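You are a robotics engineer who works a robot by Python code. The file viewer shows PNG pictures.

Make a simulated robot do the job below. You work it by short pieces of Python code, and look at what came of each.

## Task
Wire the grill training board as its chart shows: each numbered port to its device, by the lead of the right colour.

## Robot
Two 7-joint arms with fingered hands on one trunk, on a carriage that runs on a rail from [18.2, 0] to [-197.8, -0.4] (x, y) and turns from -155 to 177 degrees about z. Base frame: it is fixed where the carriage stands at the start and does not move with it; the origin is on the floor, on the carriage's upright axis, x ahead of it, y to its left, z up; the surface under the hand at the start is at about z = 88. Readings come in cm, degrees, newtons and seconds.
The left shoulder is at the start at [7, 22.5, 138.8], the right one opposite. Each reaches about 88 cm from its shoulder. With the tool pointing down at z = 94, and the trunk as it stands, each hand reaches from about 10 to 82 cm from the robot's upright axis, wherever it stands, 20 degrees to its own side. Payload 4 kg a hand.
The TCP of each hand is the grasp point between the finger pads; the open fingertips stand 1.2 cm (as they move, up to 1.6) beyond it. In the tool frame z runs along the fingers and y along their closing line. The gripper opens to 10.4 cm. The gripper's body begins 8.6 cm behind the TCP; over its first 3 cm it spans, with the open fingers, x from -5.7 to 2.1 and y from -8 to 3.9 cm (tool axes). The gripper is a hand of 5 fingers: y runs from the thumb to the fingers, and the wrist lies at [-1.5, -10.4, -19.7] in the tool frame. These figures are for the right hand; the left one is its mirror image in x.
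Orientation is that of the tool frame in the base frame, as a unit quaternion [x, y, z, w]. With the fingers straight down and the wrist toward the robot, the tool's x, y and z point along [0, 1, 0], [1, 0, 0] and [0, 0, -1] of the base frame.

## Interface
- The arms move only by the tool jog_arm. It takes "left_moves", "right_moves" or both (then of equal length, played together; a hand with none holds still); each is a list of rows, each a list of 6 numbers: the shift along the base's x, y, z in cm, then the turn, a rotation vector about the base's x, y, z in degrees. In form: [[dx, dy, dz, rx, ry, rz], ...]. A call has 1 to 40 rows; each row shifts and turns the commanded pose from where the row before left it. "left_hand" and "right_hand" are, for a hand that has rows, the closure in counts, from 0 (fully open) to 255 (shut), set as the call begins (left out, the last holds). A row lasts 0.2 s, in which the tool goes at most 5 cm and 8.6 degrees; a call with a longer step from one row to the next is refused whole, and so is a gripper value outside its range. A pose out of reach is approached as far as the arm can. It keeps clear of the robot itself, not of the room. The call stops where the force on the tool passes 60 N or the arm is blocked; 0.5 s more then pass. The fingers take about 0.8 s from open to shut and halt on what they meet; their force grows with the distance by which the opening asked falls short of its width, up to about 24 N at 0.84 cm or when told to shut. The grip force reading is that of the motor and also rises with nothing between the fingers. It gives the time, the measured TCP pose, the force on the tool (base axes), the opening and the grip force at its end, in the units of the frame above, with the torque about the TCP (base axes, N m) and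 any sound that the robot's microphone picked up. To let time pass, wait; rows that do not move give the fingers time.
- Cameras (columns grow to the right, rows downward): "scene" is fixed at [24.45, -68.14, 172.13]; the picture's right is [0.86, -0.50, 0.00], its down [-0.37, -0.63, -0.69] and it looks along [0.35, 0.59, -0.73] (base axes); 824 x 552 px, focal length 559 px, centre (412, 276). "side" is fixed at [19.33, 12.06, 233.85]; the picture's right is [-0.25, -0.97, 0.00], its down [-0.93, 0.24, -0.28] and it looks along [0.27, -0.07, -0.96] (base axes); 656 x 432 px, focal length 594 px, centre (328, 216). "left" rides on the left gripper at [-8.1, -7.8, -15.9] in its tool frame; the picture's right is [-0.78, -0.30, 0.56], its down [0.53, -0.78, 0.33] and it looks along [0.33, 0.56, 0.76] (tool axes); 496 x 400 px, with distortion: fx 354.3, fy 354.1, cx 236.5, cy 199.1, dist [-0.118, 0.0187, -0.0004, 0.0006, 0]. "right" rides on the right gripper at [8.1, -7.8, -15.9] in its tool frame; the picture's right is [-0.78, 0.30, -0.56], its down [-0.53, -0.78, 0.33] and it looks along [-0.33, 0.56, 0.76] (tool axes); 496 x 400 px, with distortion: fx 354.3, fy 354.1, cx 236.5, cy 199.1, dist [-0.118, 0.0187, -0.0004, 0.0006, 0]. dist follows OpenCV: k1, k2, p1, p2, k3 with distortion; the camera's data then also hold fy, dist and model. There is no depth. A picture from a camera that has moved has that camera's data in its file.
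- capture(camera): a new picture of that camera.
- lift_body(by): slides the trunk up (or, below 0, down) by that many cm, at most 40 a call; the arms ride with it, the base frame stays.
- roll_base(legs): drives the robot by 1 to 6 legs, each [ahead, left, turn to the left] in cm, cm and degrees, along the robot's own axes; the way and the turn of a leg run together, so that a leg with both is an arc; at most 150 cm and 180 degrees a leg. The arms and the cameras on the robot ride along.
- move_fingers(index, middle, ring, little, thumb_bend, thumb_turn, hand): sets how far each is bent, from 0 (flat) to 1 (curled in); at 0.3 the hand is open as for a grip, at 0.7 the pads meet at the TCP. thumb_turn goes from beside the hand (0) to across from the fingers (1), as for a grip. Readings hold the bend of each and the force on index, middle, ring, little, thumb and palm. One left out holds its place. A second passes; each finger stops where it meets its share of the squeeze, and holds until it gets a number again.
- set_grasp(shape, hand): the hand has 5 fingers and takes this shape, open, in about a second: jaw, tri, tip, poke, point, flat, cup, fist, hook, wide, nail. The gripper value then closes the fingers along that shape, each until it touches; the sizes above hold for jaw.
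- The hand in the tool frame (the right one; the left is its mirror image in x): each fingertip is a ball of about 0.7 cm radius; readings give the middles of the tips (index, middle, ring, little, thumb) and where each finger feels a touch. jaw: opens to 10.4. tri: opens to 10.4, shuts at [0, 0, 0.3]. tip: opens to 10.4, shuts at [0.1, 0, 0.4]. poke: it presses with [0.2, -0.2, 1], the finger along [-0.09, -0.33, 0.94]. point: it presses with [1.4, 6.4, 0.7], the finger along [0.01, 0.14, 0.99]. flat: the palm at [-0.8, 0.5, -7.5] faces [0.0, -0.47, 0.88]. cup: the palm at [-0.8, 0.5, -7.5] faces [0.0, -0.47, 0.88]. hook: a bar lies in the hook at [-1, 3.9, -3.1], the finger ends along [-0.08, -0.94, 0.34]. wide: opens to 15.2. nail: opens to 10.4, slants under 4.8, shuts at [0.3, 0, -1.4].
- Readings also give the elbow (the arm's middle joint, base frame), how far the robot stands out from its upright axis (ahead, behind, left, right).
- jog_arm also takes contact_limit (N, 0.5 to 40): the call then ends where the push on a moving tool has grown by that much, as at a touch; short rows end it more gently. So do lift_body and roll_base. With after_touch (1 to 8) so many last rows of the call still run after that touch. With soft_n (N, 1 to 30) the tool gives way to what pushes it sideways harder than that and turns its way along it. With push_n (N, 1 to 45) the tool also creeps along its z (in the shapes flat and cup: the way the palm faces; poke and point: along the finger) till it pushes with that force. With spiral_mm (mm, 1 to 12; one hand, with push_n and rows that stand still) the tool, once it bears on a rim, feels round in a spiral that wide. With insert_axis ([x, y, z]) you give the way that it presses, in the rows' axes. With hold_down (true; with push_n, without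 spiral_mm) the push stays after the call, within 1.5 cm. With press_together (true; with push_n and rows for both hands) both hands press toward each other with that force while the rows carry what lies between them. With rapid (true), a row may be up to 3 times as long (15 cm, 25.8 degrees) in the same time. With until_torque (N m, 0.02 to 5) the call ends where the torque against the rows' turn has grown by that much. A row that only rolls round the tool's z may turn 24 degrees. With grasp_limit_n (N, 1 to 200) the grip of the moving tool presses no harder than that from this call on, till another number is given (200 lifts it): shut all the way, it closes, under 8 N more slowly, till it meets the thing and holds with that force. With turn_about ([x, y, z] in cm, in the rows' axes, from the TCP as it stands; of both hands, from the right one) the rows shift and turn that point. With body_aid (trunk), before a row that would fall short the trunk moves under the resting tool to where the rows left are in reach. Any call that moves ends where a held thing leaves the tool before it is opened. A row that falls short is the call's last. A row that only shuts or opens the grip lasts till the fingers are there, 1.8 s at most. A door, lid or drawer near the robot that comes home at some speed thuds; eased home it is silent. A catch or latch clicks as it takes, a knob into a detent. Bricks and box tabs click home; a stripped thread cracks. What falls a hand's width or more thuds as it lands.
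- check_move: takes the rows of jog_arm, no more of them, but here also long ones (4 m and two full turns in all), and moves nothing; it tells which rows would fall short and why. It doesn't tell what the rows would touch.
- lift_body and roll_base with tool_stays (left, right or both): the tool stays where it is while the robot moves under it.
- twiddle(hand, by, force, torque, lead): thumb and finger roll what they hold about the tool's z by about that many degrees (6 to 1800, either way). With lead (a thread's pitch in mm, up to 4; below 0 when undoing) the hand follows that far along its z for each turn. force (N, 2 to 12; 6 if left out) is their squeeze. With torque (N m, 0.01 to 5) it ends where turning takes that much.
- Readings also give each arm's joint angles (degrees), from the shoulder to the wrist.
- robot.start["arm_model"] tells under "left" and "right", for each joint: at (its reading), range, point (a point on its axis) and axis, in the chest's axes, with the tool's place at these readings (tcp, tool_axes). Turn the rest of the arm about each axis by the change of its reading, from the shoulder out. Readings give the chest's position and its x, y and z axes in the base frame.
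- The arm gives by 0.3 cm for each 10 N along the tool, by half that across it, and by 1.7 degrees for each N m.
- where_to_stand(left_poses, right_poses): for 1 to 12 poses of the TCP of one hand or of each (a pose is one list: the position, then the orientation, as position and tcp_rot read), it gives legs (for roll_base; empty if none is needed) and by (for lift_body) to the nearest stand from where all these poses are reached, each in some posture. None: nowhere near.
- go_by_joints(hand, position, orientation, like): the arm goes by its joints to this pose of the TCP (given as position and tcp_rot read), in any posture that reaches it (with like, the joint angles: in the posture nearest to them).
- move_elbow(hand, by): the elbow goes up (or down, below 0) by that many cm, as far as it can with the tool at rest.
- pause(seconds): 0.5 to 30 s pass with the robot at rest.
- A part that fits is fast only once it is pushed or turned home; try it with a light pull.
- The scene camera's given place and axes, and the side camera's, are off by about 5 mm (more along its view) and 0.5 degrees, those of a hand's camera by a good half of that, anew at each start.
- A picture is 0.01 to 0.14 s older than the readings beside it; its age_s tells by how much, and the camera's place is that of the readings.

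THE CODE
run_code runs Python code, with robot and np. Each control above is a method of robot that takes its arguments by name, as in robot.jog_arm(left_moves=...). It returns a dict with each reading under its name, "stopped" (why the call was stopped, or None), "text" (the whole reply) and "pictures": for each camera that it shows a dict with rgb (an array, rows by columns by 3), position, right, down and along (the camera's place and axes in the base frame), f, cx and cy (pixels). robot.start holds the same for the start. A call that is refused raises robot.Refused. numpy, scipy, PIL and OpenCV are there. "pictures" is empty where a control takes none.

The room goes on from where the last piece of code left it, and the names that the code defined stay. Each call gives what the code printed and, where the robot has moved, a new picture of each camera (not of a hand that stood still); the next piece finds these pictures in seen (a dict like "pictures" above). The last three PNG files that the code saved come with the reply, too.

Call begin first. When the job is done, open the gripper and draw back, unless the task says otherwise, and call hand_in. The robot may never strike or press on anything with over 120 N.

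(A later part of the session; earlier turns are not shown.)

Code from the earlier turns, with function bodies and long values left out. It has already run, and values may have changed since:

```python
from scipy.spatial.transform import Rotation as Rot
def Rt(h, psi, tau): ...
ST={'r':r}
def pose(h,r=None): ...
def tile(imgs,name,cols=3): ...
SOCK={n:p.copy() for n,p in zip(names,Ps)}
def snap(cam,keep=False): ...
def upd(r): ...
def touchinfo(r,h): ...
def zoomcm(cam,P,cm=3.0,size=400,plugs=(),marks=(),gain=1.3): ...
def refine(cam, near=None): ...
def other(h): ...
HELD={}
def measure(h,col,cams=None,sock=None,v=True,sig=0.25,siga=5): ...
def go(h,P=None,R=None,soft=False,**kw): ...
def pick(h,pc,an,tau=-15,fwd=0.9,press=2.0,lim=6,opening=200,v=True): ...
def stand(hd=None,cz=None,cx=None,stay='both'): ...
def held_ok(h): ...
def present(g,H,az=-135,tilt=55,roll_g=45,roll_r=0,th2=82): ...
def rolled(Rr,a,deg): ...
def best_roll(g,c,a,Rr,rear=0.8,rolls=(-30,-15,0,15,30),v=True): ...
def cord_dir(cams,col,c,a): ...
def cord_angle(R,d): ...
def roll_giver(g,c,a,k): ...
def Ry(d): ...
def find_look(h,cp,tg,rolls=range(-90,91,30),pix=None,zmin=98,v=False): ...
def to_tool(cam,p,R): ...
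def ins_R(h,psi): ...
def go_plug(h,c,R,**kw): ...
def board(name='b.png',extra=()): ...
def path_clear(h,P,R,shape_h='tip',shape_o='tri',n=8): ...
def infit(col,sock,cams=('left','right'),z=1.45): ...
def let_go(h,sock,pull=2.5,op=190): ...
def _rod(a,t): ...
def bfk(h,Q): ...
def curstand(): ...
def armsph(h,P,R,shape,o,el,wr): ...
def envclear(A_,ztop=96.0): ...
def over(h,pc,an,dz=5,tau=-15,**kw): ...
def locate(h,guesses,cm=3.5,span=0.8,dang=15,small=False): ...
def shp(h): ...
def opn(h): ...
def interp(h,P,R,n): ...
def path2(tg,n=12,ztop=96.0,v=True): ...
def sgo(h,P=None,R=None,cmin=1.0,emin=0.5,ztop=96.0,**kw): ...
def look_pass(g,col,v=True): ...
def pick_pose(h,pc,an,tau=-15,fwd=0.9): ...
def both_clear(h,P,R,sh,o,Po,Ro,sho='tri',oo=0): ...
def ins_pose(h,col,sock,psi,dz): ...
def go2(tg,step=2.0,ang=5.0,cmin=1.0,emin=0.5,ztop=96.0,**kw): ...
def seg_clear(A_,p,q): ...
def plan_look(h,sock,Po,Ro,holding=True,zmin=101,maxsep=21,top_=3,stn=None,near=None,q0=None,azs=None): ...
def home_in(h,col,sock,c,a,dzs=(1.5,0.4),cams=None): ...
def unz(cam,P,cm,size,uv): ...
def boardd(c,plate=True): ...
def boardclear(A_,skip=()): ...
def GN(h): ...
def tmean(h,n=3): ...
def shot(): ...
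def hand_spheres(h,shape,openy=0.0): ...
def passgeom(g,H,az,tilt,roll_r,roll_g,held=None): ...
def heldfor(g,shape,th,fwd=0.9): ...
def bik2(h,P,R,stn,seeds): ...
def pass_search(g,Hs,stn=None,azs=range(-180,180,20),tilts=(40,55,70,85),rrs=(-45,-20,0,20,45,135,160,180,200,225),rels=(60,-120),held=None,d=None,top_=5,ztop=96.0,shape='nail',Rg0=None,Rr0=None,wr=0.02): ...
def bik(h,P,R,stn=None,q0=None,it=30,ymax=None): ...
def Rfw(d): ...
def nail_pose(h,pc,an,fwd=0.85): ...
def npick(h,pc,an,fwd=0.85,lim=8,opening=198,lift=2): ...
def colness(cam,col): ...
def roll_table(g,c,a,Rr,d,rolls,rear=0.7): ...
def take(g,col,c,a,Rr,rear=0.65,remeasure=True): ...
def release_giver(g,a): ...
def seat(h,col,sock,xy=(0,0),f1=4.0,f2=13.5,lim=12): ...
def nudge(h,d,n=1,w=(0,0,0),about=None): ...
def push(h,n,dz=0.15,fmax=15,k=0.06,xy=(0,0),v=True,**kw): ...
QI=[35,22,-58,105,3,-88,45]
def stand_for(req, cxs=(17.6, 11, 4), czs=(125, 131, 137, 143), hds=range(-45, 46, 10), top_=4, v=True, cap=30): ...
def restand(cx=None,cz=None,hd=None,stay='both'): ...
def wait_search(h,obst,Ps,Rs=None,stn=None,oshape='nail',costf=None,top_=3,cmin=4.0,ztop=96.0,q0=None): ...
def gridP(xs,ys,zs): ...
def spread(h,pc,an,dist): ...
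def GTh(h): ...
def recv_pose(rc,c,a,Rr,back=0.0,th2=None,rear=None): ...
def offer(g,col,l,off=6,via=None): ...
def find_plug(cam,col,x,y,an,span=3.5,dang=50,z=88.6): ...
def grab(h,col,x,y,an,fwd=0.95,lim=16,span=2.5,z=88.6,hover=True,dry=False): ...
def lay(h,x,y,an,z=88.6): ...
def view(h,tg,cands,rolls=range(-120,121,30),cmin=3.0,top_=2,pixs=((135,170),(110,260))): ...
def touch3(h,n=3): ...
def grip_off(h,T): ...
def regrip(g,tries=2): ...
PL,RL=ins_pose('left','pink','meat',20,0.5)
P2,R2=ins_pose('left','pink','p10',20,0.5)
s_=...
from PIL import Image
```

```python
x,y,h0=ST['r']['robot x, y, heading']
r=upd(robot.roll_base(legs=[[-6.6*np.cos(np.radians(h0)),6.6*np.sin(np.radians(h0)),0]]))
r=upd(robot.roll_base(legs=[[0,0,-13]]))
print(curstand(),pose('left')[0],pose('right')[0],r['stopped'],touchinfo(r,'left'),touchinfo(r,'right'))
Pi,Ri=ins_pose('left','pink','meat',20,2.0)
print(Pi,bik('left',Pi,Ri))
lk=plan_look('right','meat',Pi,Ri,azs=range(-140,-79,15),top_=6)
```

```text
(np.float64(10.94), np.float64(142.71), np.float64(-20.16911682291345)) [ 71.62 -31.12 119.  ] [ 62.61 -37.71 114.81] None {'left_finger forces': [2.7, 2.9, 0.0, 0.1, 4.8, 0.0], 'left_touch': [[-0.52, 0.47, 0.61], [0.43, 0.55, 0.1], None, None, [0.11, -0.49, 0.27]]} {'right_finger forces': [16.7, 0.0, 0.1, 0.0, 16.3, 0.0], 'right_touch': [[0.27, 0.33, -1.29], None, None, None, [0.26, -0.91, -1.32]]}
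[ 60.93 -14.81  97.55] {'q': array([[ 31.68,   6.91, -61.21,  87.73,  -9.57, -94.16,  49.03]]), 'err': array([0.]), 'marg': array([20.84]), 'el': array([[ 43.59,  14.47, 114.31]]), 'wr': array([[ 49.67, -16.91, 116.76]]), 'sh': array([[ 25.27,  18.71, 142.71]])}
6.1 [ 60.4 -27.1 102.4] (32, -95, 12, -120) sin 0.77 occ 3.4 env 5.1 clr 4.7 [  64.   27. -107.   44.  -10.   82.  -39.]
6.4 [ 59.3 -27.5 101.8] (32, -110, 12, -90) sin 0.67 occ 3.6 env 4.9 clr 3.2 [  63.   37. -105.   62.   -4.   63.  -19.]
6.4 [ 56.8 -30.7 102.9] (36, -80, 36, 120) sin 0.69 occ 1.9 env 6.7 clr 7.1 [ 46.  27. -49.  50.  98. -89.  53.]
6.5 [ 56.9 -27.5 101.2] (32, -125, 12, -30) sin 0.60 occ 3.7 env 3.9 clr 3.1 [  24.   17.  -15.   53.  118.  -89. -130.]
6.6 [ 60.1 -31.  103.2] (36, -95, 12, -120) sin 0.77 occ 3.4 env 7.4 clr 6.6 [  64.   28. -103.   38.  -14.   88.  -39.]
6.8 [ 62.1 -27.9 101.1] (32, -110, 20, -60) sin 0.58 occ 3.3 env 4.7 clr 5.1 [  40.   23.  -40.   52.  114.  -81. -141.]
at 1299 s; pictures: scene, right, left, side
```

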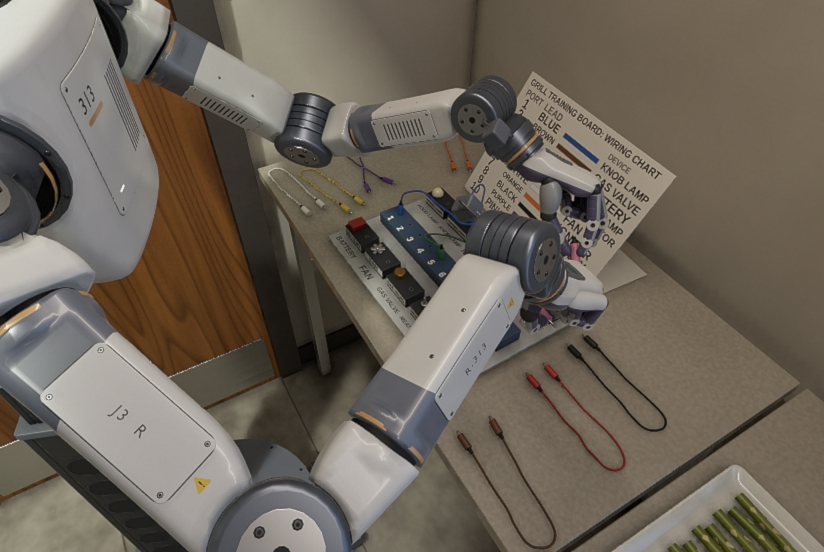

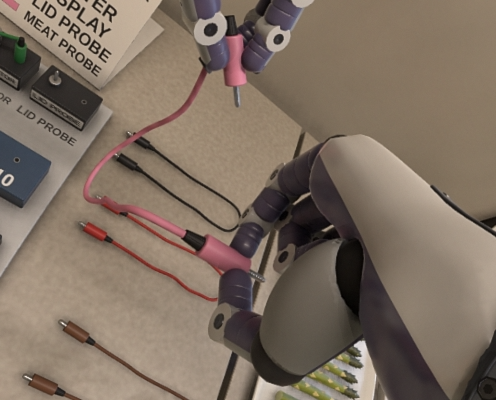

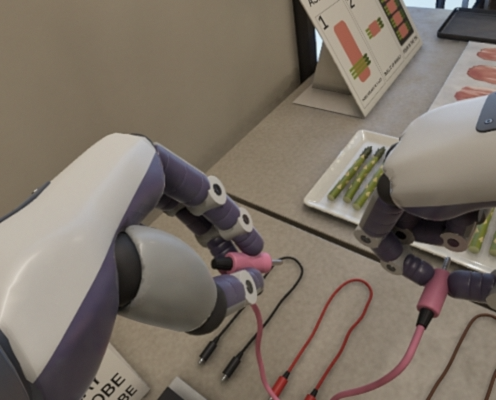

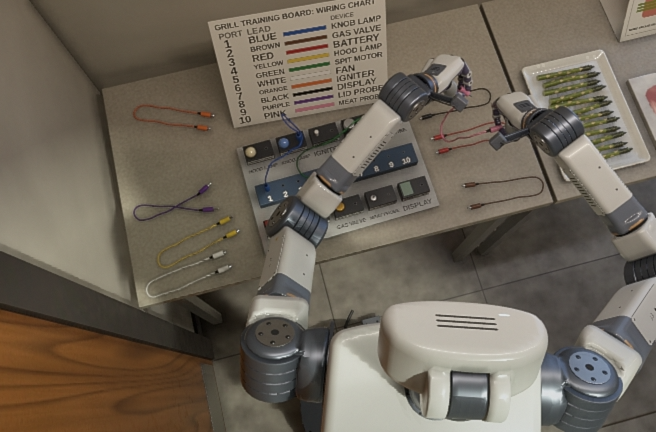

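```python
print(ST['r']['right_joints'] if 'right_joints' in ST['r'] else [k for k in ST['r'] if 'joint' in k])
for x in lk[:8]:
    print(x[1].round(1),x[3],'rot %.0f'%np.degrees(Rot.from_matrix(x[2]@pose('right')[1].T).magnitude()),'plug axis',x[2]@HELD['right'][1],'z',x[2][:,2])
Pl,Rl=lk[5][1],lk[5][2]
cl,info=path2({'left':(Pi+[0,0,14],Ri),'right':(Pl+[0,0,10],Rl)});print(cl.round(1))
```

```text
['left_joint angles', 'right_joint angles']
[ 60.4 -27.1 102.4] (32, -95, 12, -120) rot 161 plug axis [-0.07  0.28  0.96] z [ 0.59  0.79 -0.19]
[ 59.3 -27.5 101.8] (32, -110, 12, -90) rot 134 plug axis [0.33 0.17 0.93] z [ 0.73  0.59 -0.36]
[ 56.8 -30.7 102.9] (36, -80, 36, 120) rot 100 plug axis [-0.92 -0.28 -0.28] z [-0.27  0.96 -0.09]
[ 56.9 -27.5 101.2] (32, -125, 12, -30) rot 97 plug axis [ 0.84 -0.36  0.4 ] z [ 0.53  0.7  -0.48]
[ 60.1 -31.  103.2] (36, -95, 12, -120) rot 161 plug axis [-0.07  0.28  0.96] z [ 0.59  0.79 -0.19]
[ 62.1 -27.9 101.1] (32, -110, 20, -60) rot 110 plug axis [0.78 0.04 0.63] z [ 0.52  0.52 -0.68]
[ 58.  -31.2 102.6] (36, -110, 12, -90) rot 134 plug axis [0.33 0.17 0.93] z [ 0.73  0.59 -0.36]
[ 66.4 -25.4 102.9] (32, -95, 36, -60) rot 112 plug axis [0.89 0.27 0.36] z [ 0.24  0.4  -0.89]
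path: hands 5.4 (end 6.3) | left marg 3 ely 14 env [22.1 14.1 26.  34.9] | right marg 37 ely -46 env [22.3 15.3 34.2 81.1]
[5.8 5.5 5.4 5.6 5.7 5.9 6.3 6.6 6.8 6.7 6.5 6.3]
at 1299 s; pictures: none, as the robot has not moved
```

```python
go2({'left':(Pi+[0,0,14],Ri),'right':(Pl+[0,0,10],Rl)})
held_ok('left');held_ok('right')
go2({'left':(Pi+[0,0,3],Ri),'right':(Pl+[0,0,1],Rl)})
print(touchinfo(ST['r'],'left'),touchinfo(ST['r'],'right'))
c,a,tip,ims=measure('left','pink',['left','right'],'meat');tile(ims,'m.png')
```

```text
path: hands 5.4 (end 6.3) | left marg 3 ely 14 env [22.1 14.1 26.  34.9] | right marg 37 ely -46 env [22.3 15.3 34.2 81.1]
left p [ 61.13 -14.96 111.6 ] z [ 0.1   0.36 -0.93] y [ 0.94 -0.34 -0.04] F [0.1, 0.1, 0.0] w 0.51 gf 6.3 q [47.4, 8.9, -63.2, 101.4, 5.4, -113.3, 49.2] elb [50.4, 13.22, 120.27] stop: None
right p [ 62.22 -27.83 111.01] z [ 0.52  0.52 -0.67] y [-0.35  0.85  0.39] F [0.1, -0.6, 0.3] w 0.35 gf 15.6 q [43.6, 30.5, -42.4, 69.2, 119.0, -77.3, -125.8] elb [24.8, -46.17, 122.03] stop: None
left gf 5.8 touch [[-0.47, 0.54, 0.61], [0.51, 0.6, 0.3], None, None, [0.09, -0.5, 0.27]]
right gf 15.8 touch [[0.37, 0.28, -1.25], None, None, None, [0.3, -0.92, -1.25]]
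path: hands 5.9 (end 6.0) | left marg 2 ely 15 env [11.1  3.1 27.5 33.9] | right marg 32 ely -42 env [13.3  6.8 29.9 82.1]
left p [ 60.83 -14.7  100.43] z [ 0.1   0.35 -0.93] y [ 0.94 -0.34 -0.03] F [0.1, -0.9, 0.7] w 0.51 gf 6.3 q [39.6, 10.4, -68.9, 92.0, -0.1, -98.9, 55.3] elb [47.57, 15.16, 117.16] stop: None
right p [ 62.09 -27.93 102.25] z [ 0.53  0.52 -0.67] y [-0.36  0.86  0.37] F [-0.3, 0.4, 0.0] w 0.35 gf 16.1 q [41.0, 25.1, -43.9, 54.8, 117.5, -79.0, -139.9] elb [25.6, -43.14, 119.86] stop: None
{'left_finger forces': [2.6, 2.8, 0.0, 0.1, 4.8, 0.0], 'left_touch': [[-0.6, 0.48, 0.49], [0.53, 0.62, 0.29], None, None, [0.11, -0.48, 0.27]]} {'right_finger forces': [16.6, 0.0, 0.0, 0.1, 15.8, 0.1], 'right_touch': [[0.34, 0.28, -1.2], None, None, None, [0.21, -0.84, -1.35]]}
meas tip [ 60.87 -14.64  96.97] axis [-0.02  0.01 -1.  ] ('off', array([0.06, 0.03, 4.97])) [[9.5, 6.2, 2.6], [18.3, 3.6, 3.8]] nref [8, 5] tool [-0.2   0.1   0.76] [-0.36  0.01  0.93] gf 6.2
at 1309 s; pictures: scene, right, left, side, m.png
```

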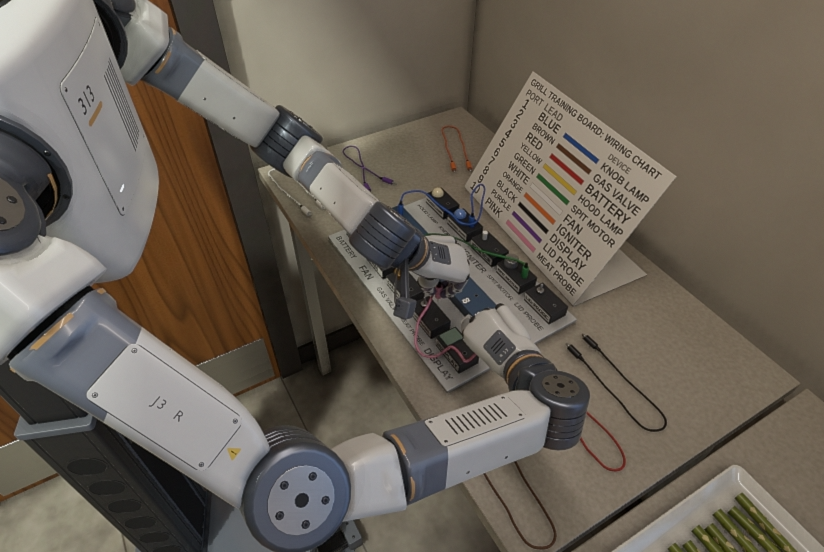

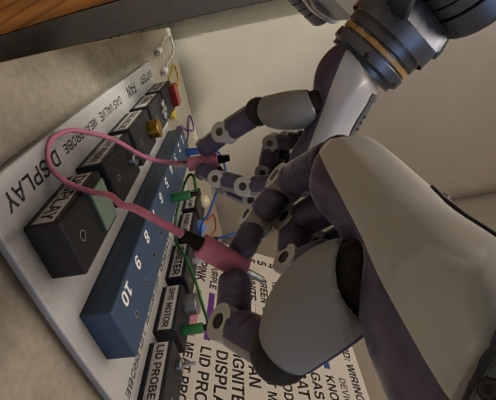

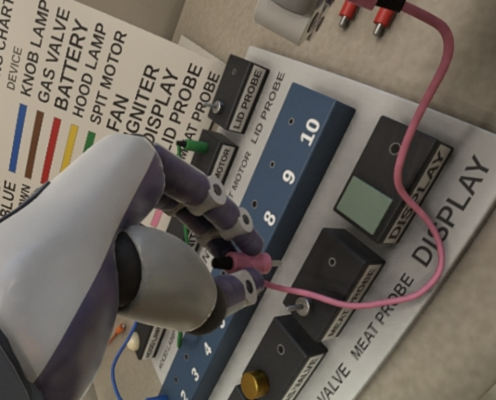

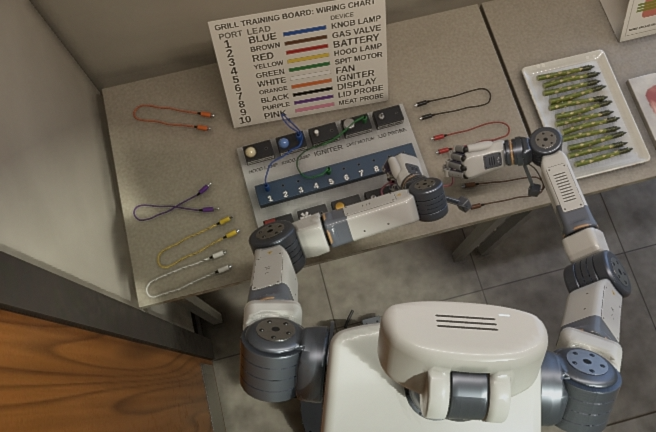

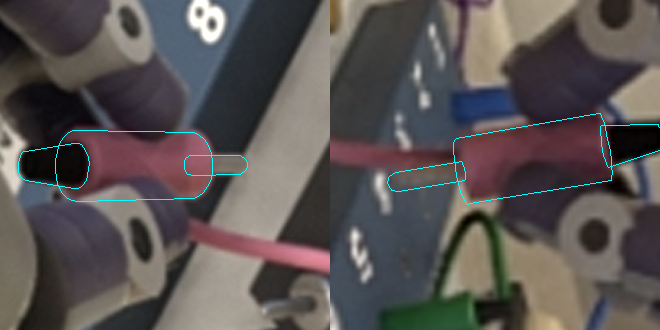

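```python
c,a,ims=home_in('left','pink','meat',c,a,dzs=(2.5,1.0));tile(ims,'m.png');print(touchinfo(ST['r'],'left'))
```

```text
meas tip [ 60.82 -14.68  94.54] axis [-0.01  0.01 -1.  ] ('off', array([ 0.02, -0.  ,  2.54])) [[11.4, 6.4, 2.4], [12.6, 5.6, 3.6]] nref [7, 4] tool [-0.25  0.12  0.73] [-0.35 -0.    0.94] gf 6.2
meas tip [ 60.7  -14.68  93.05] axis [-0.02 -0.02 -1.  ] ('off', array([-0.11, -0.  ,  1.05])) [[10.5, 3.4, 2.4], [18.1, 4.1, 3.0]] nref [8, 4] tool [-0.25  0.1   0.8 ] [-0.38 -0.01  0.92] gf 6.1
{'left_mean force': [-0.52, -0.41, 0.1], 'left_finger forces': [2.8, 3.1, 0.1, 0.1, 4.6, 0.0], 'left_touch': [[-0.52, 0.53, 0.56], [0.48, 0.59, 0.29], None, None, [0.17, -0.54, 0.33]]}
at 1314 s; pictures: scene, left, side, m.png
```

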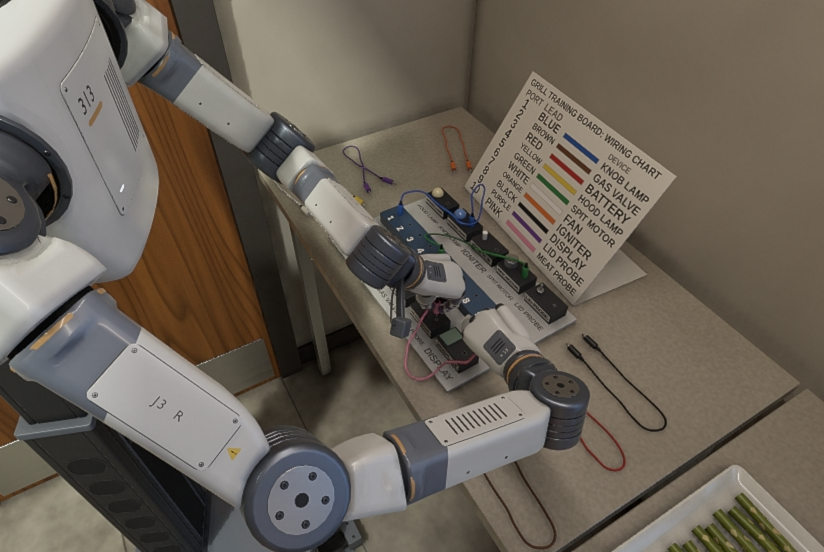

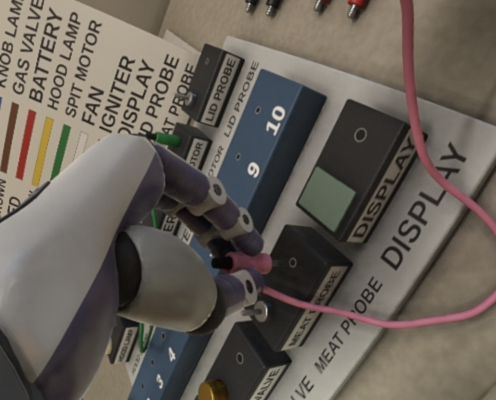

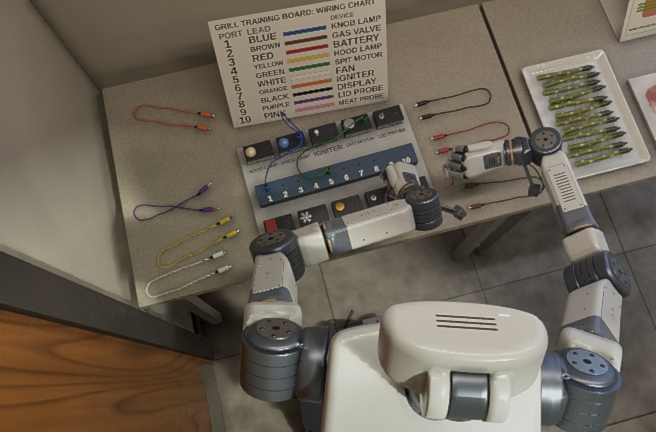

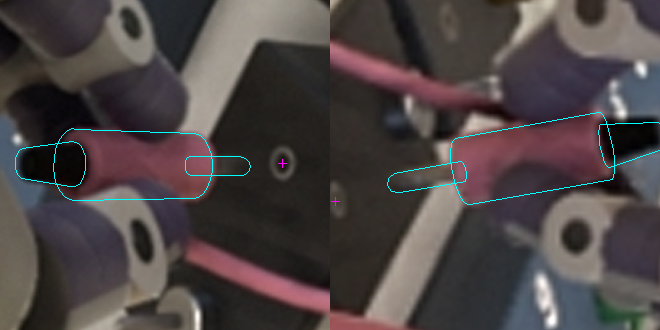

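```python
c,a,ims=home_in('left','pink','meat',c,a,dzs=(0.35,))
def zz(h,sock,cm=1.2):
    return [zoomcm(refine(snap(n)),SOCK[sock]+[0,0,0.3],cm,330,[],[SOCK[sock]],gain=1.6) for n in (h,other(h))]
tile(ims+zz('left','meat'),'m.png',2)
```

```text
meas tip [ 60.62 -14.8   92.31] axis [-0.02 -0.03 -1.  ] ('off', array([-0.19, -0.13,  0.31])) [[10.3, 4.6, 2.4], [16.4, 3.3, 3.6]] nref [8, 4] tool [-0.27  0.1   0.83] [-0.41 -0.03  0.91] gf 6.2
at 1315 s; pictures: scene, left, side, m.png
```

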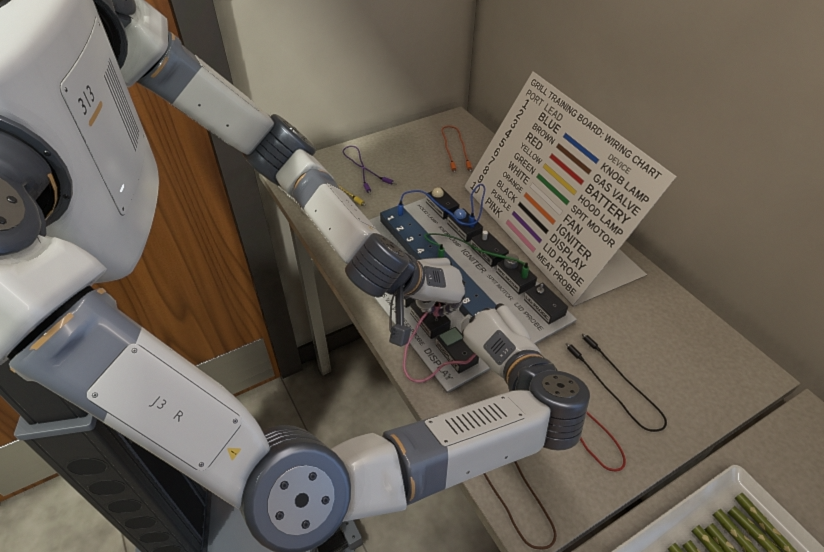

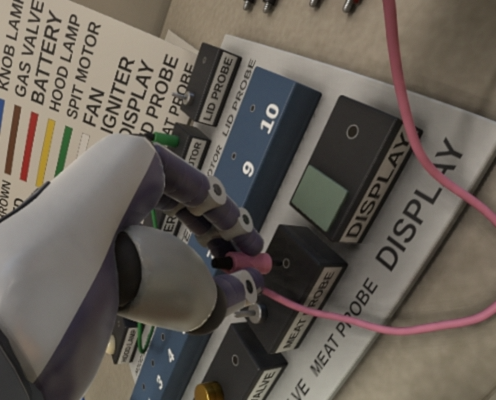

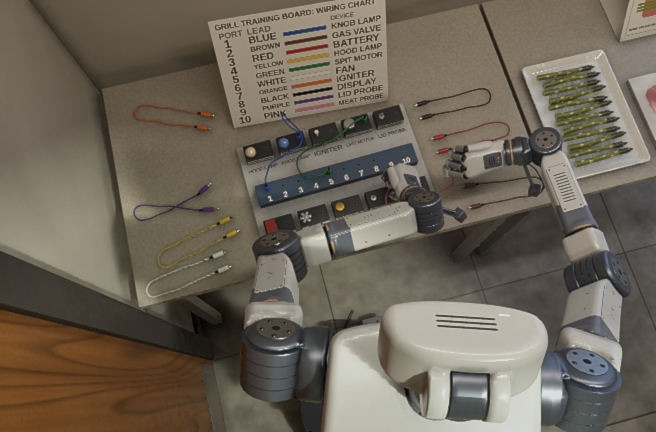

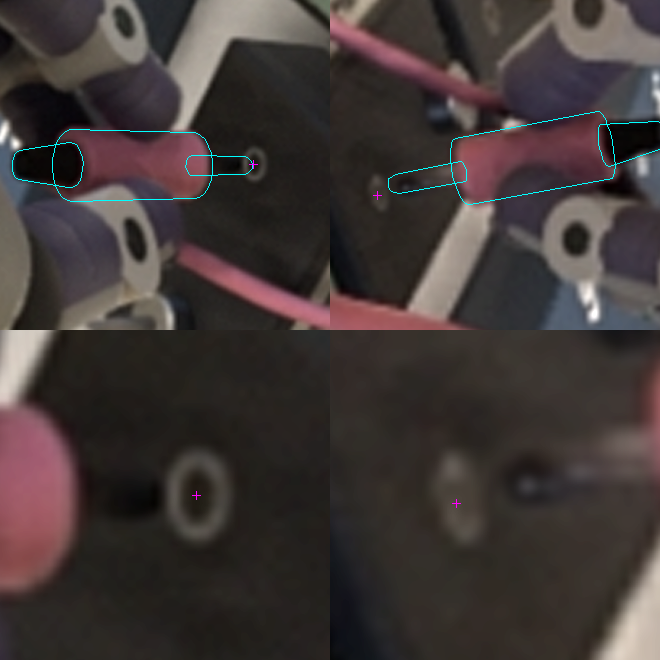

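```python
z0=pose('left')[0][2]
s=push('left',15,0.13,3.5,xy=(0.05,0.03));print(s,'travel',z0-pose('left')[0][2])
tile(zz('left','meat',2.0),'m.png',2)
```

```text
0 [ 60.78 -14.77  95.8 ] F [-0.38  0.07  0.17] ff [2.8, 3.0, 4.5] ty [0.48, 0.73, -0.5]
1 [ 60.79 -14.69  95.57] F [0.16 0.29 0.23] ff [2.8, 3.1, 4.5] ty [0.52, 0.56, -0.46]
2 [ 60.69 -14.7   95.41] F [-0.18  0.31 -0.12] ff [2.7, 3.1, 4.5] ty [0.5, 0.57, -0.45]
3 [ 60.67 -14.69  95.29] F [-0.44  0.27  0.18] ff [2.7, 3.1, 4.4] ty [0.53, 0.58, -0.45]
4 [ 60.77 -14.72  95.31] F [ 0.17 -0.54  0.56] ff [3.3, 3.2, 4.6] ty [0.46, 0.56, -0.42]
5 [ 60.59 -14.74  95.07] F [-0.57 -0.2   2.07] ff [3.2, 3.2, 4.8] ty [0.43, 0.63, -0.52]
6 [ 60.56 -14.75  95.04] F [-0.17 -0.13  2.27] ff [3.2, 3.4, 4.9] ty [0.52, 0.55, -0.49]
7 [ 60.67 -14.79  94.99] F [-0.03 -0.58  3.73] ff [3.2, 3.6, 5.2] ty [0.39, 0.55, -0.42]
False travel 0.8800000000000097
at 1323 s; pictures: scene, left, side, m.png
```

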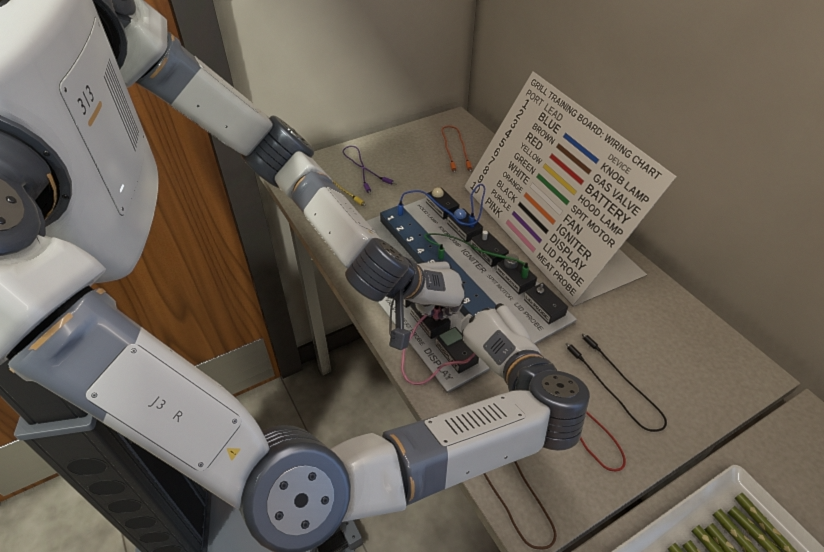

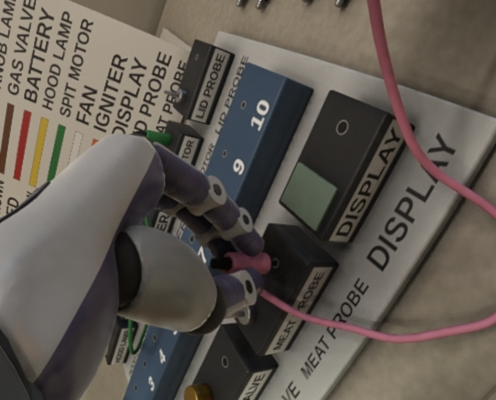

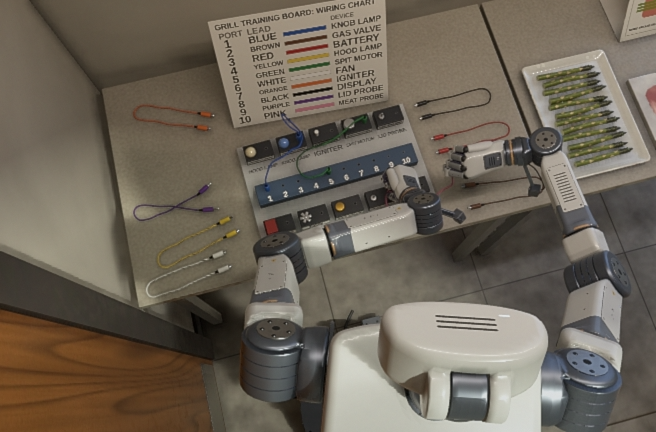

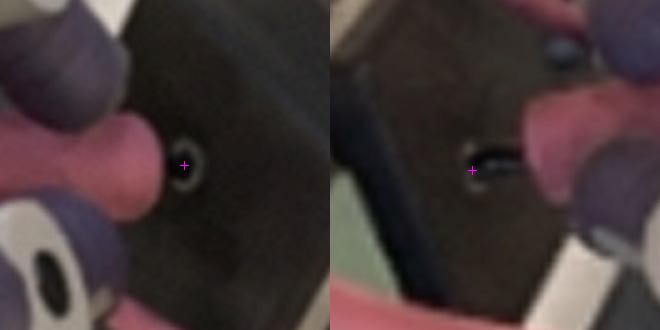

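```python
s=push('left',14,0.15,13.5,left_hand=255,grasp_limit_n=12);print(s,'travel',z0-pose('left')[0][2])
tile(zz('left','meat',2.0),'m.png',2)
```

```text
0 [ 60.73 -14.69  94.76] F [-0.01 -1.04  3.  ] ff [6.2, 7.4, 11.1] ty [0.37, 0.49, -0.48]
1 [ 60.68 -14.8   94.65] F [-0.02 -0.58  3.98] ff [5.4, 7.5, 11.4] ty [0.33, 0.55, -0.52]
2 [ 60.73 -14.99  94.6 ] F [ 0.33 -0.53  5.04] ff [5.5, 7.7, 11.8] ty [0.35, 0.46, -0.49]
3 [ 60.6  -14.87  94.42] F [-0.11 -0.19  7.21] ff [5.5, 8.2, 12.1] ty [0.42, 0.56, -0.47]
4 [ 60.74 -14.82  94.4 ] F [0.41 0.3  7.39] ff [5.6, 8.7, 12.2] ty [0.48, 0.7, -0.55]
5 [ 60.59 -14.81  94.37] F [0.45 0.04 9.68] ff [5.7, 9.2, 12.4] ty [0.41, 0.6, -0.51]
6 [ 60.65 -14.91  94.25] F [-0.22  0.85 10.66] ff [5.7, 9.7, 13.0] ty [0.51, 0.59, -0.55]
7 [ 60.59 -14.86  94.13] F [-0.01 -0.78 10.01] ff [6.6, 9.4, 12.2] ty [0.42, 0.53, -0.45]
  >> heard: snap
8 [ 60.74 -14.88  93.93] F [0.16 0.   9.57] ff [6.0, 9.5, 12.6] ty [0.33, 0.63, -0.52]
True travel 1.9399999999999977
at 1331 s; pictures: scene, left, side, m.png
```

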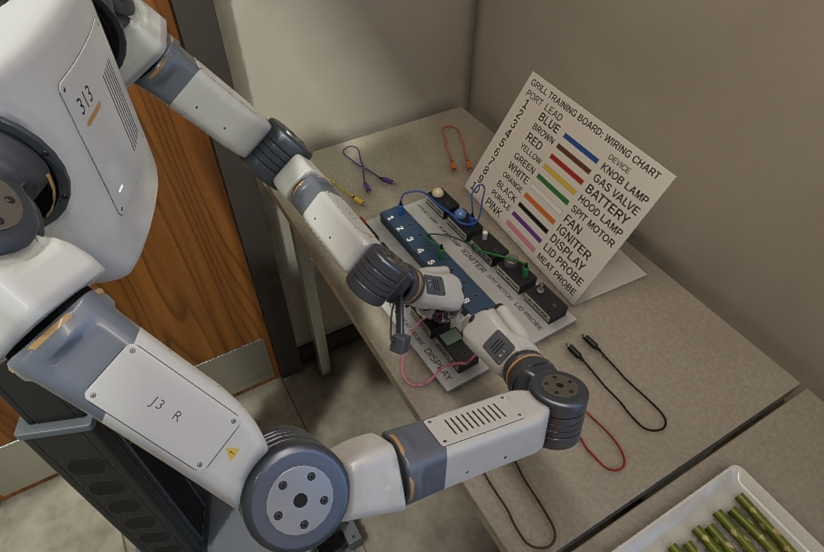

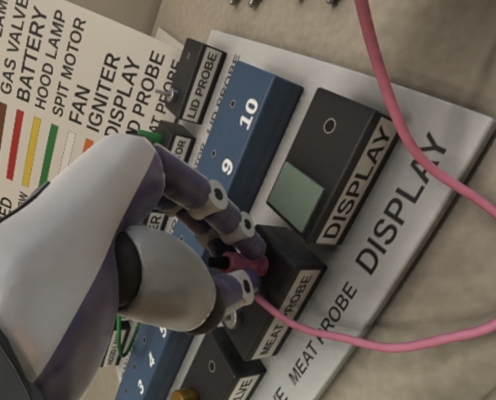

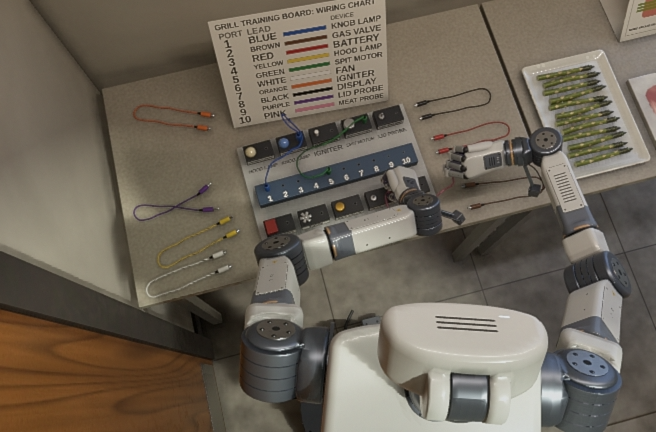

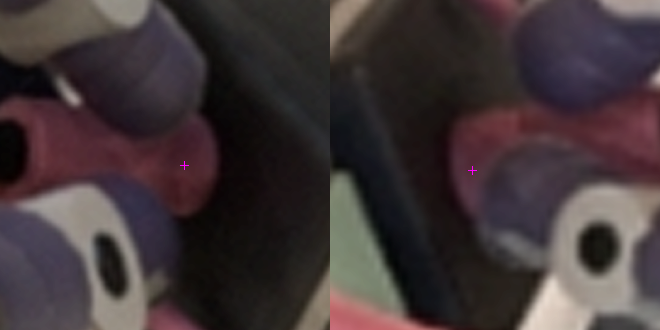

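```python
print(let_go('left','meat'));print(touchinfo(ST['r'],'left'))
tile([zoomcm(snap(n),SOCK['meat']+[0,0,3],6,400) for n in('left','right')],'m.png')
```

```text
pull [-0.51, -0.42, -4.57] rose 0.12 gf 12.0
open 2.69 [0.1, 0.1, 0.0, 0.1, 0.1, 0.0]
[ 60.67 -14.87  98.03] None
True
{'left_finger forces': [0.0, 0.0, 0.1, 0.0, 0.0, 0.0]}
at 1339 s; pictures: scene, left, side, m.png
```

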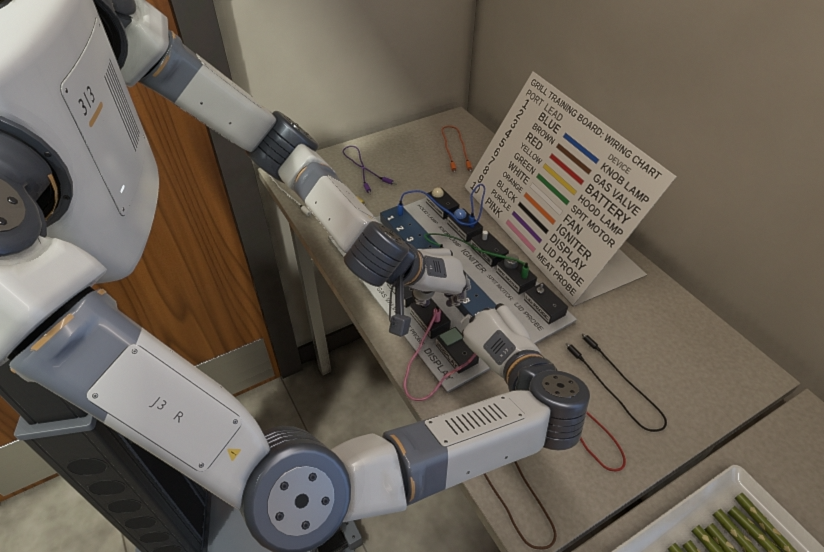

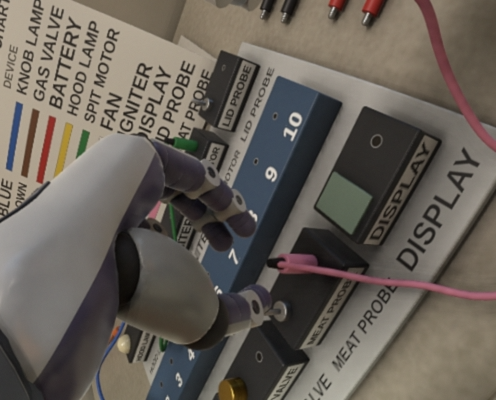

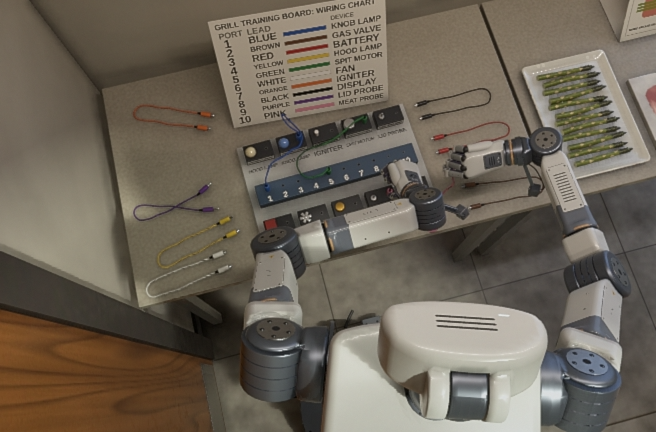

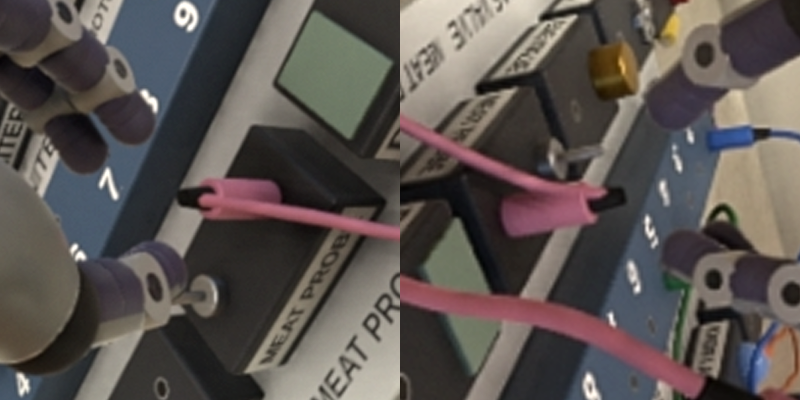

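```python
go('left',pose('left')[0]+[0,3,9],None,step=1.5)
dfun=lambda H: np.array([55,-22,95.])-H
out=pass_search('right',[(66,-24,104),(68,-27,103),(70,-22,105)],azs=range(-180,180,20),tilts=(50,65,80),rrs=(-20,0,20,35),rels=(-127,),d=dfun,Rg0=pose('right')[1],Rr0=pose('left')[1],top_=8)
```

```text
left p [ 60.63 -11.75 107.06] z [ 0.15  0.35 -0.93] y [ 0.94 -0.34  0.02] F [-1.0, -0.3, -0.5] w 2.69 gf 0.0 q [41.4, 14.8, -66.2, 105.0, 0.0, -108.1, 52.0] elb [48.68, 17.39, 118.35] stop: None
5.0 (array([ 66., -24., 104.]), -180, 50, -20, 107) marg 26 env 3.2 ley 8 cord -22 far 2.6 rot 179 70 [ 39.  29. -56.  73.  89. -43.  69.] [ 64.   3. -66.  38.  88. -72. -20.]
5.7 (array([ 70., -22., 105.]), -160, 50, 20, 147) marg 33 env 5.9 ley 13 cord -25 far 2.6 rot 169 84 [ 38.  20. -51.  83.  33. -55.  96.] [ 55.  10. -47.  39. 100. -68. -54.]
5.7 (array([ 66., -24., 104.]), -180, 50, 0, 127) marg 25 env 4.3 ley 7 cord -20 far 2.6 rot 178 85 [ 32.  27. -49.  88.  44. -49. 104.] [ 62.   2. -58.  30.  96. -74. -47.]
8.0 (array([ 70., -22., 105.]), -160, 50, 0, 127) marg 36 env 4.9 ley 14 cord -34 far 2.6 rot 170 70 [ 48.  23. -60.  68.  76. -48.  70.] [ 57.  13. -56.  49.  90. -62. -24.]
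8.6 (array([ 66., -24., 104.]), -160, 50, 35, 162) marg 30 env 6.4 ley 12 cord -34 far 2.6 rot 168 96 [ 21.  14. -37.  95.   4. -64.  97.] [ 51.   7. -43.  39. 104. -72. -71.]
8.9 (array([ 70., -22., 105.]), -140, 50, 35, 162) marg 35 env 6.8 ley 16 cord -37 far 2.6 rot 154 80 [ 38.  21. -52.  83.  31. -52.  84.] [ 39.  12. -29.  59.  88. -59. -52.]
10.1 (array([ 70., -22., 105.]), -160, 50, -20, 107) marg 35 env 3.8 ley 13 cord -41 far 2.6 rot 171 59 [ 52.  13. -53.  40. 101. -65.  38.] [ 63.  12. -65.  50.  82. -65.   2.]
10.3 (array([ 70., -22., 105.]), -180, 50, -20, 107) marg 20 env 3.7 ley 5 cord -5 far 2.6 rot 179 70 [ 44.  23. -57.  65.  89. -44.  69.] [ 69.  -1. -64.  22.  90. -75. -31.]
at 1341 s; pictures: scene, left, side
```

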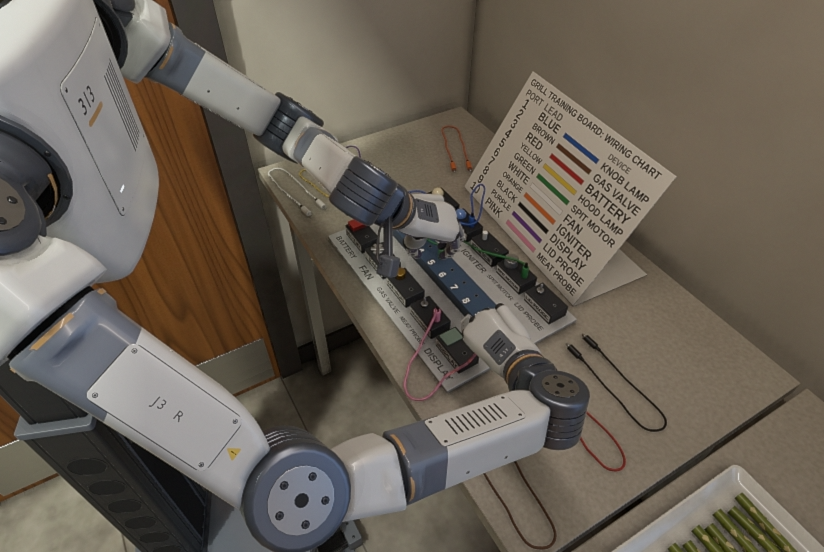

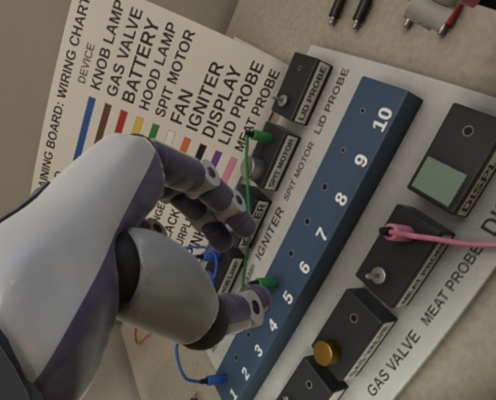

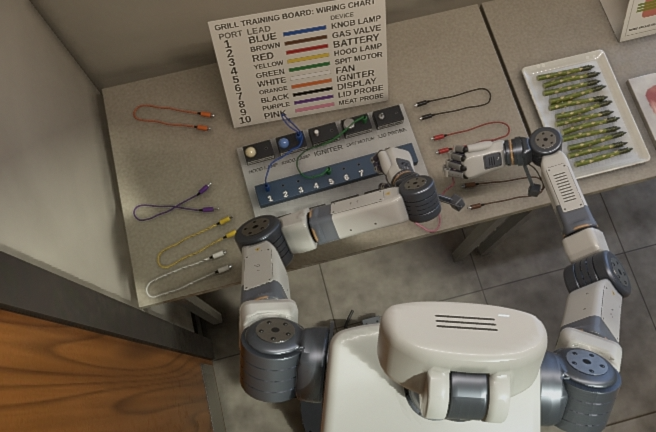

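```python
sgo('right',[65,-30,103],Rt('right',15,0),step=1.5,ang=5);held_ok('right')
sgo('right',[67,-31,102],Rt('right',60,0),step=1.5,ang=5);held_ok('right')
board()
```

```text
path: hands 1.5 (end 2.9) | right marg 32 ely -43 env [13.5  7.  26.1 77.9]
right p [ 65.04 -30.06 103.11] z [ 0.  0. -1.] y [0.97 0.26 0.  ] F [0.0, -0.1, 0.2] w 0.36 gf 16.0 q [46.5, 30.6, -59.0, 86.4, 46.4, -55.6, 11.7] elb [25.86, -46.2, 122.71] stop: None
right gf 16.0 touch [[0.27, 0.19, -1.06], None, None, None, [0.24, -0.9, -1.31]]
path: hands 2.9 (end 9.8) | right marg 45 ely -43 env [14.7  7.8 23.7 78. ]
right p [ 67.06 -30.82 101.95] z [-0.  0. -1.] y [0.5  0.87 0.  ] F [0.1, 0.4, 1.1] w 0.36 gf 16.1 q [55.1, 21.7, -57.9, 57.1, 86.3, -65.1, -61.3] elb [31.29, -43.14, 125.11] stop: None
right gf 16.8 touch [[0.31, 0.21, -1.05], None, None, None, [0.33, -0.85, -1.25]]
at 1348 s; pictures: scene, right, side, b.png
```

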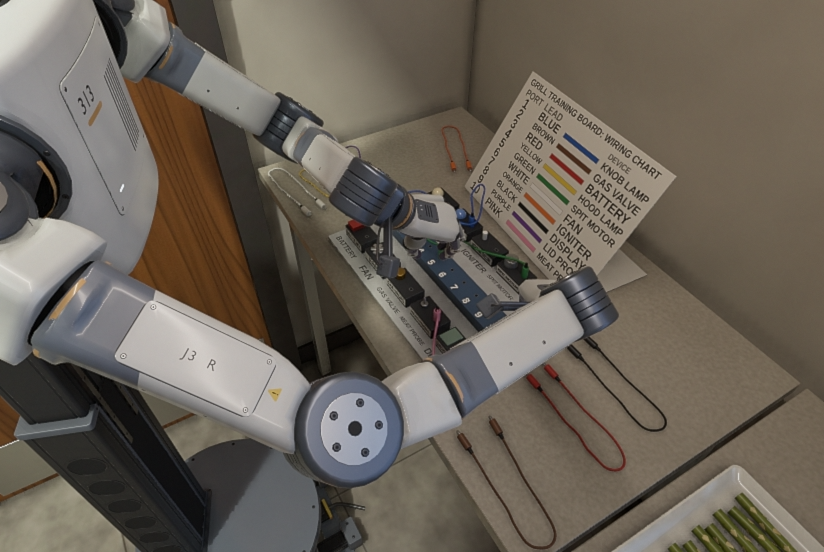

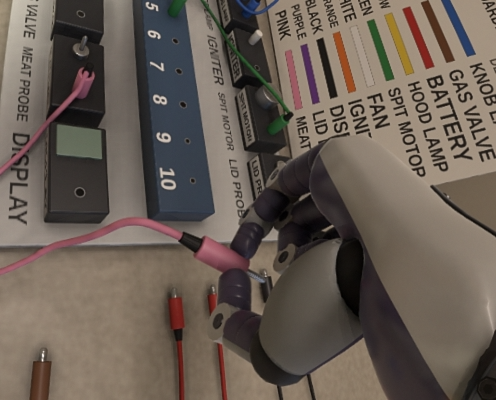

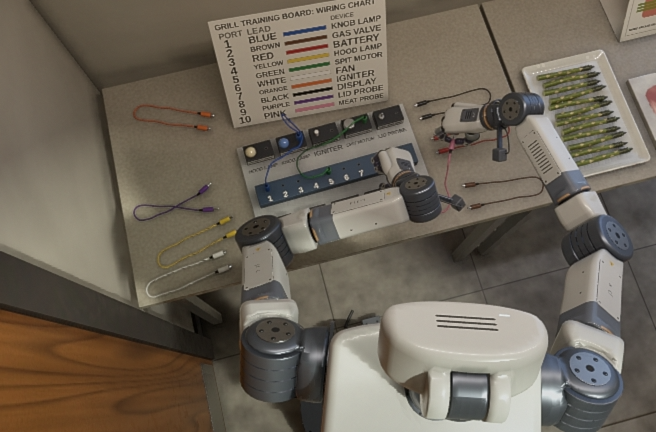

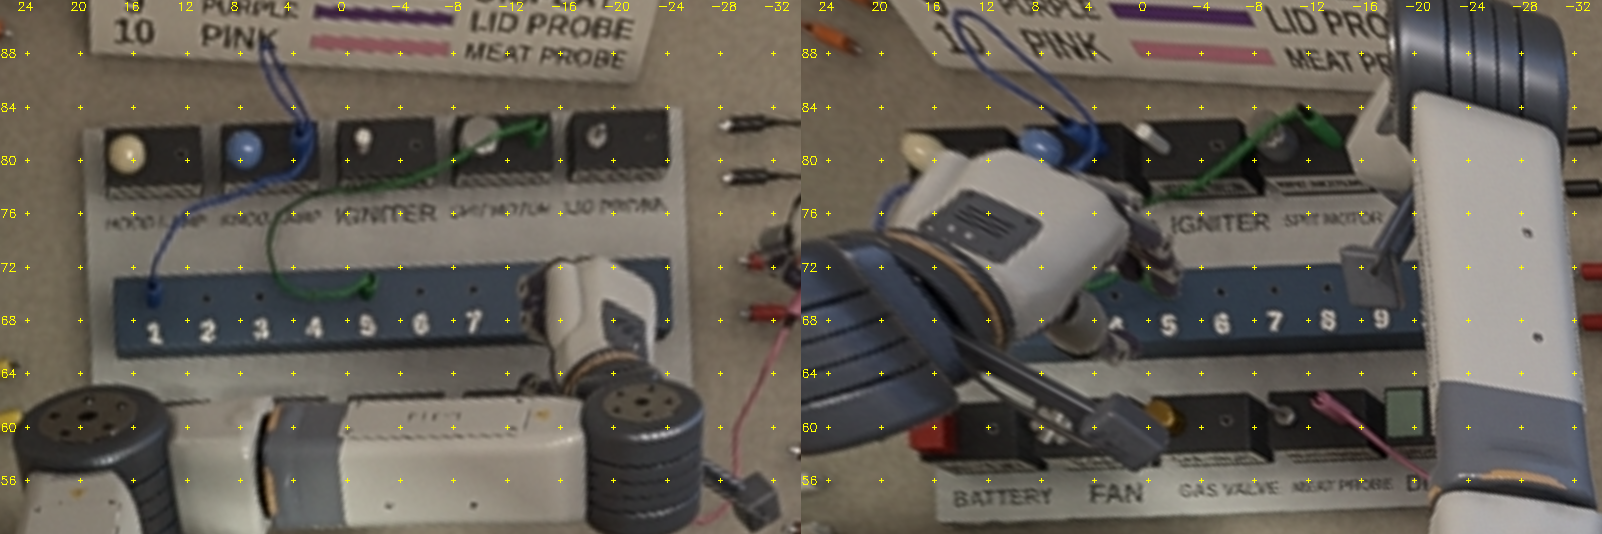

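```python
dfun=lambda H: np.array([54,-27,94.])-H
for stn in [None,(17.6,140,-25),(17.6,137,-15)]:
    print(stn)
    out_=pass_search('right',[(66,-28,103),(68,-30,102),(70,-24,104),(64,-30,102)],stn=stn,azs=range(-180,180,20),tilts=(50,65),rrs=(-20,0,20,35,50),rels=(-127,),d=dfun,Rg0=Rt('right',15,0),Rr0=pose('left')[1],top_=5)
    if stn is None: out=out_
```

```text
None
3.0 (array([ 70., -24., 104.]), -160, 50, -20, 107) marg 30 env 3.4 ley 10 cord -22 far 2.6 rot 92 59 [ 53.  12. -52.  34. 102. -67.  33.] [ 63.   7. -65.  43.  82. -63.  -0.]
3.1 (array([ 70., -24., 104.]), -160, 50, 0, 127) marg 32 env 4.6 ley 12 cord -16 far 2.6 rot 87 70 [ 48.  23. -59.  65.  79. -48.  66.] [ 58.   9. -56.  43.  91. -61. -27.]
3.3 (array([ 70., -24., 104.]), -140, 50, 50, 177) marg 30 env 6.4 ley 13 cord -17 far 2.6 rot 74 92 [ 25.  12. -38.  87.   3. -54.  85.] [ 44.   7. -30.  43. 102. -65. -79.]
3.4 (array([ 70., -24., 104.]), -160, 50, 20, 147) marg 28 env 5.7 ley 10 cord -9 far 2.6 rot 86 84 [ 38.  22. -51.  81.  36. -53.  94.] [ 57.   5. -47.  31. 100. -68. -58.]
3.9 (array([ 70., -24., 104.]), -140, 50, 35, 162) marg 32 env 6.5 ley 15 cord -26 far 2.6 rot 72 80 [ 38.  22. -52.  81.  34. -49.  81.] [ 41.   9. -30.  54.  88. -58. -54.]
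(17.6, 140, -25)
3.0 (array([ 70., -24., 104.]), -160, 50, -20, 107) marg 31 env 3.4 ley 11 cord -22 far 2.6 rot 92 59 [ 48.  20. -56.  60. 100. -65.  46.] [ 42.   8. -31.  74.  49. -84.  11.]
3.1 (array([ 70., -24., 104.]), -160, 50, 0, 127) marg 35 env 4.6 ley 13 cord -16 far 2.6 rot 87 70 [ 45.  28. -61.  81.  73. -51.  75.] [ 39.  12. -29.  75.  62. -76. -10.]
3.3 (array([ 70., -24., 104.]), -140, 50, 50, 177) marg 38 env 6.4 ley 19 cord -17 far 2.6 rot 74 92 [ 22.  15. -41. 100.   4. -60.  85.] [ 30.  19. -31.  75.  98. -55. -61.]
3.4 (array([ 70., -24., 104.]), -160, 65, -20, 107) marg 41 env 4.1 ley 15 cord -22 far 2.6 rot 97 72 [ 54.  18. -62.  56.  97. -73.  59.] [ 56.  20. -60.  62.  91. -67.  10.]
3.4 (array([ 70., -24., 104.]), -160, 50, 20, 147) marg 37 env 5.7 ley 15 cord -9 far 2.6 rot 86 84 [ 35.  24. -51.  95.  34. -60.  97.] [ 38.  14. -30.  70.  80. -71. -35.]
(17.6, 137, -15)
3.0 (array([ 70., -24., 104.]), -160, 50, -20, 107) marg 31 env 3.4 ley 15 cord -22 far 2.6 rot 92 59 [ 42.  37. -51.  76. 101. -61.  54.] [ 65.   8. -70.  64.  79. -66.  17.]
3.1 (array([ 70., -24., 104.]), -160, 50, 0, 127) marg 34 env 4.6 ley 17 cord -16 far 2.6 rot 87 70 [ 40.  43. -54.  95.  72. -50.  83.] [ 59.  11. -62.  65.  86. -61.  -8.]
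3.3 (array([ 70., -24., 104.]), -140, 50, 50, 177) marg 31 env 6.4 ley 18 cord -17 far 2.6 rot 74 92 [ 17.  25. -34. 112.   5. -67.  90.] [ 38.   8. -36.  68.  95. -60. -60.]
3.4 (array([ 70., -24., 104.]), -160, 65, -20, 107) marg 28 env 4.1 ley 13 cord -22 far 2.6 rot 97 72 [ 50.  36. -58.  73.  99. -71.  68.] [ 63.   5. -64.  49.  92. -71.   6.]
3.4 (array([ 70., -24., 104.]), -160, 50, 20, 147) marg 32 env 5.7 ley 16 cord -9 far 2.6 rot 86 84 [ 29.  36. -43. 107.  34. -64. 103.] [ 54.   9. -53.  60.  96. -63. -37.]
at 1348 s; pictures: none, as the robot has not moved
```

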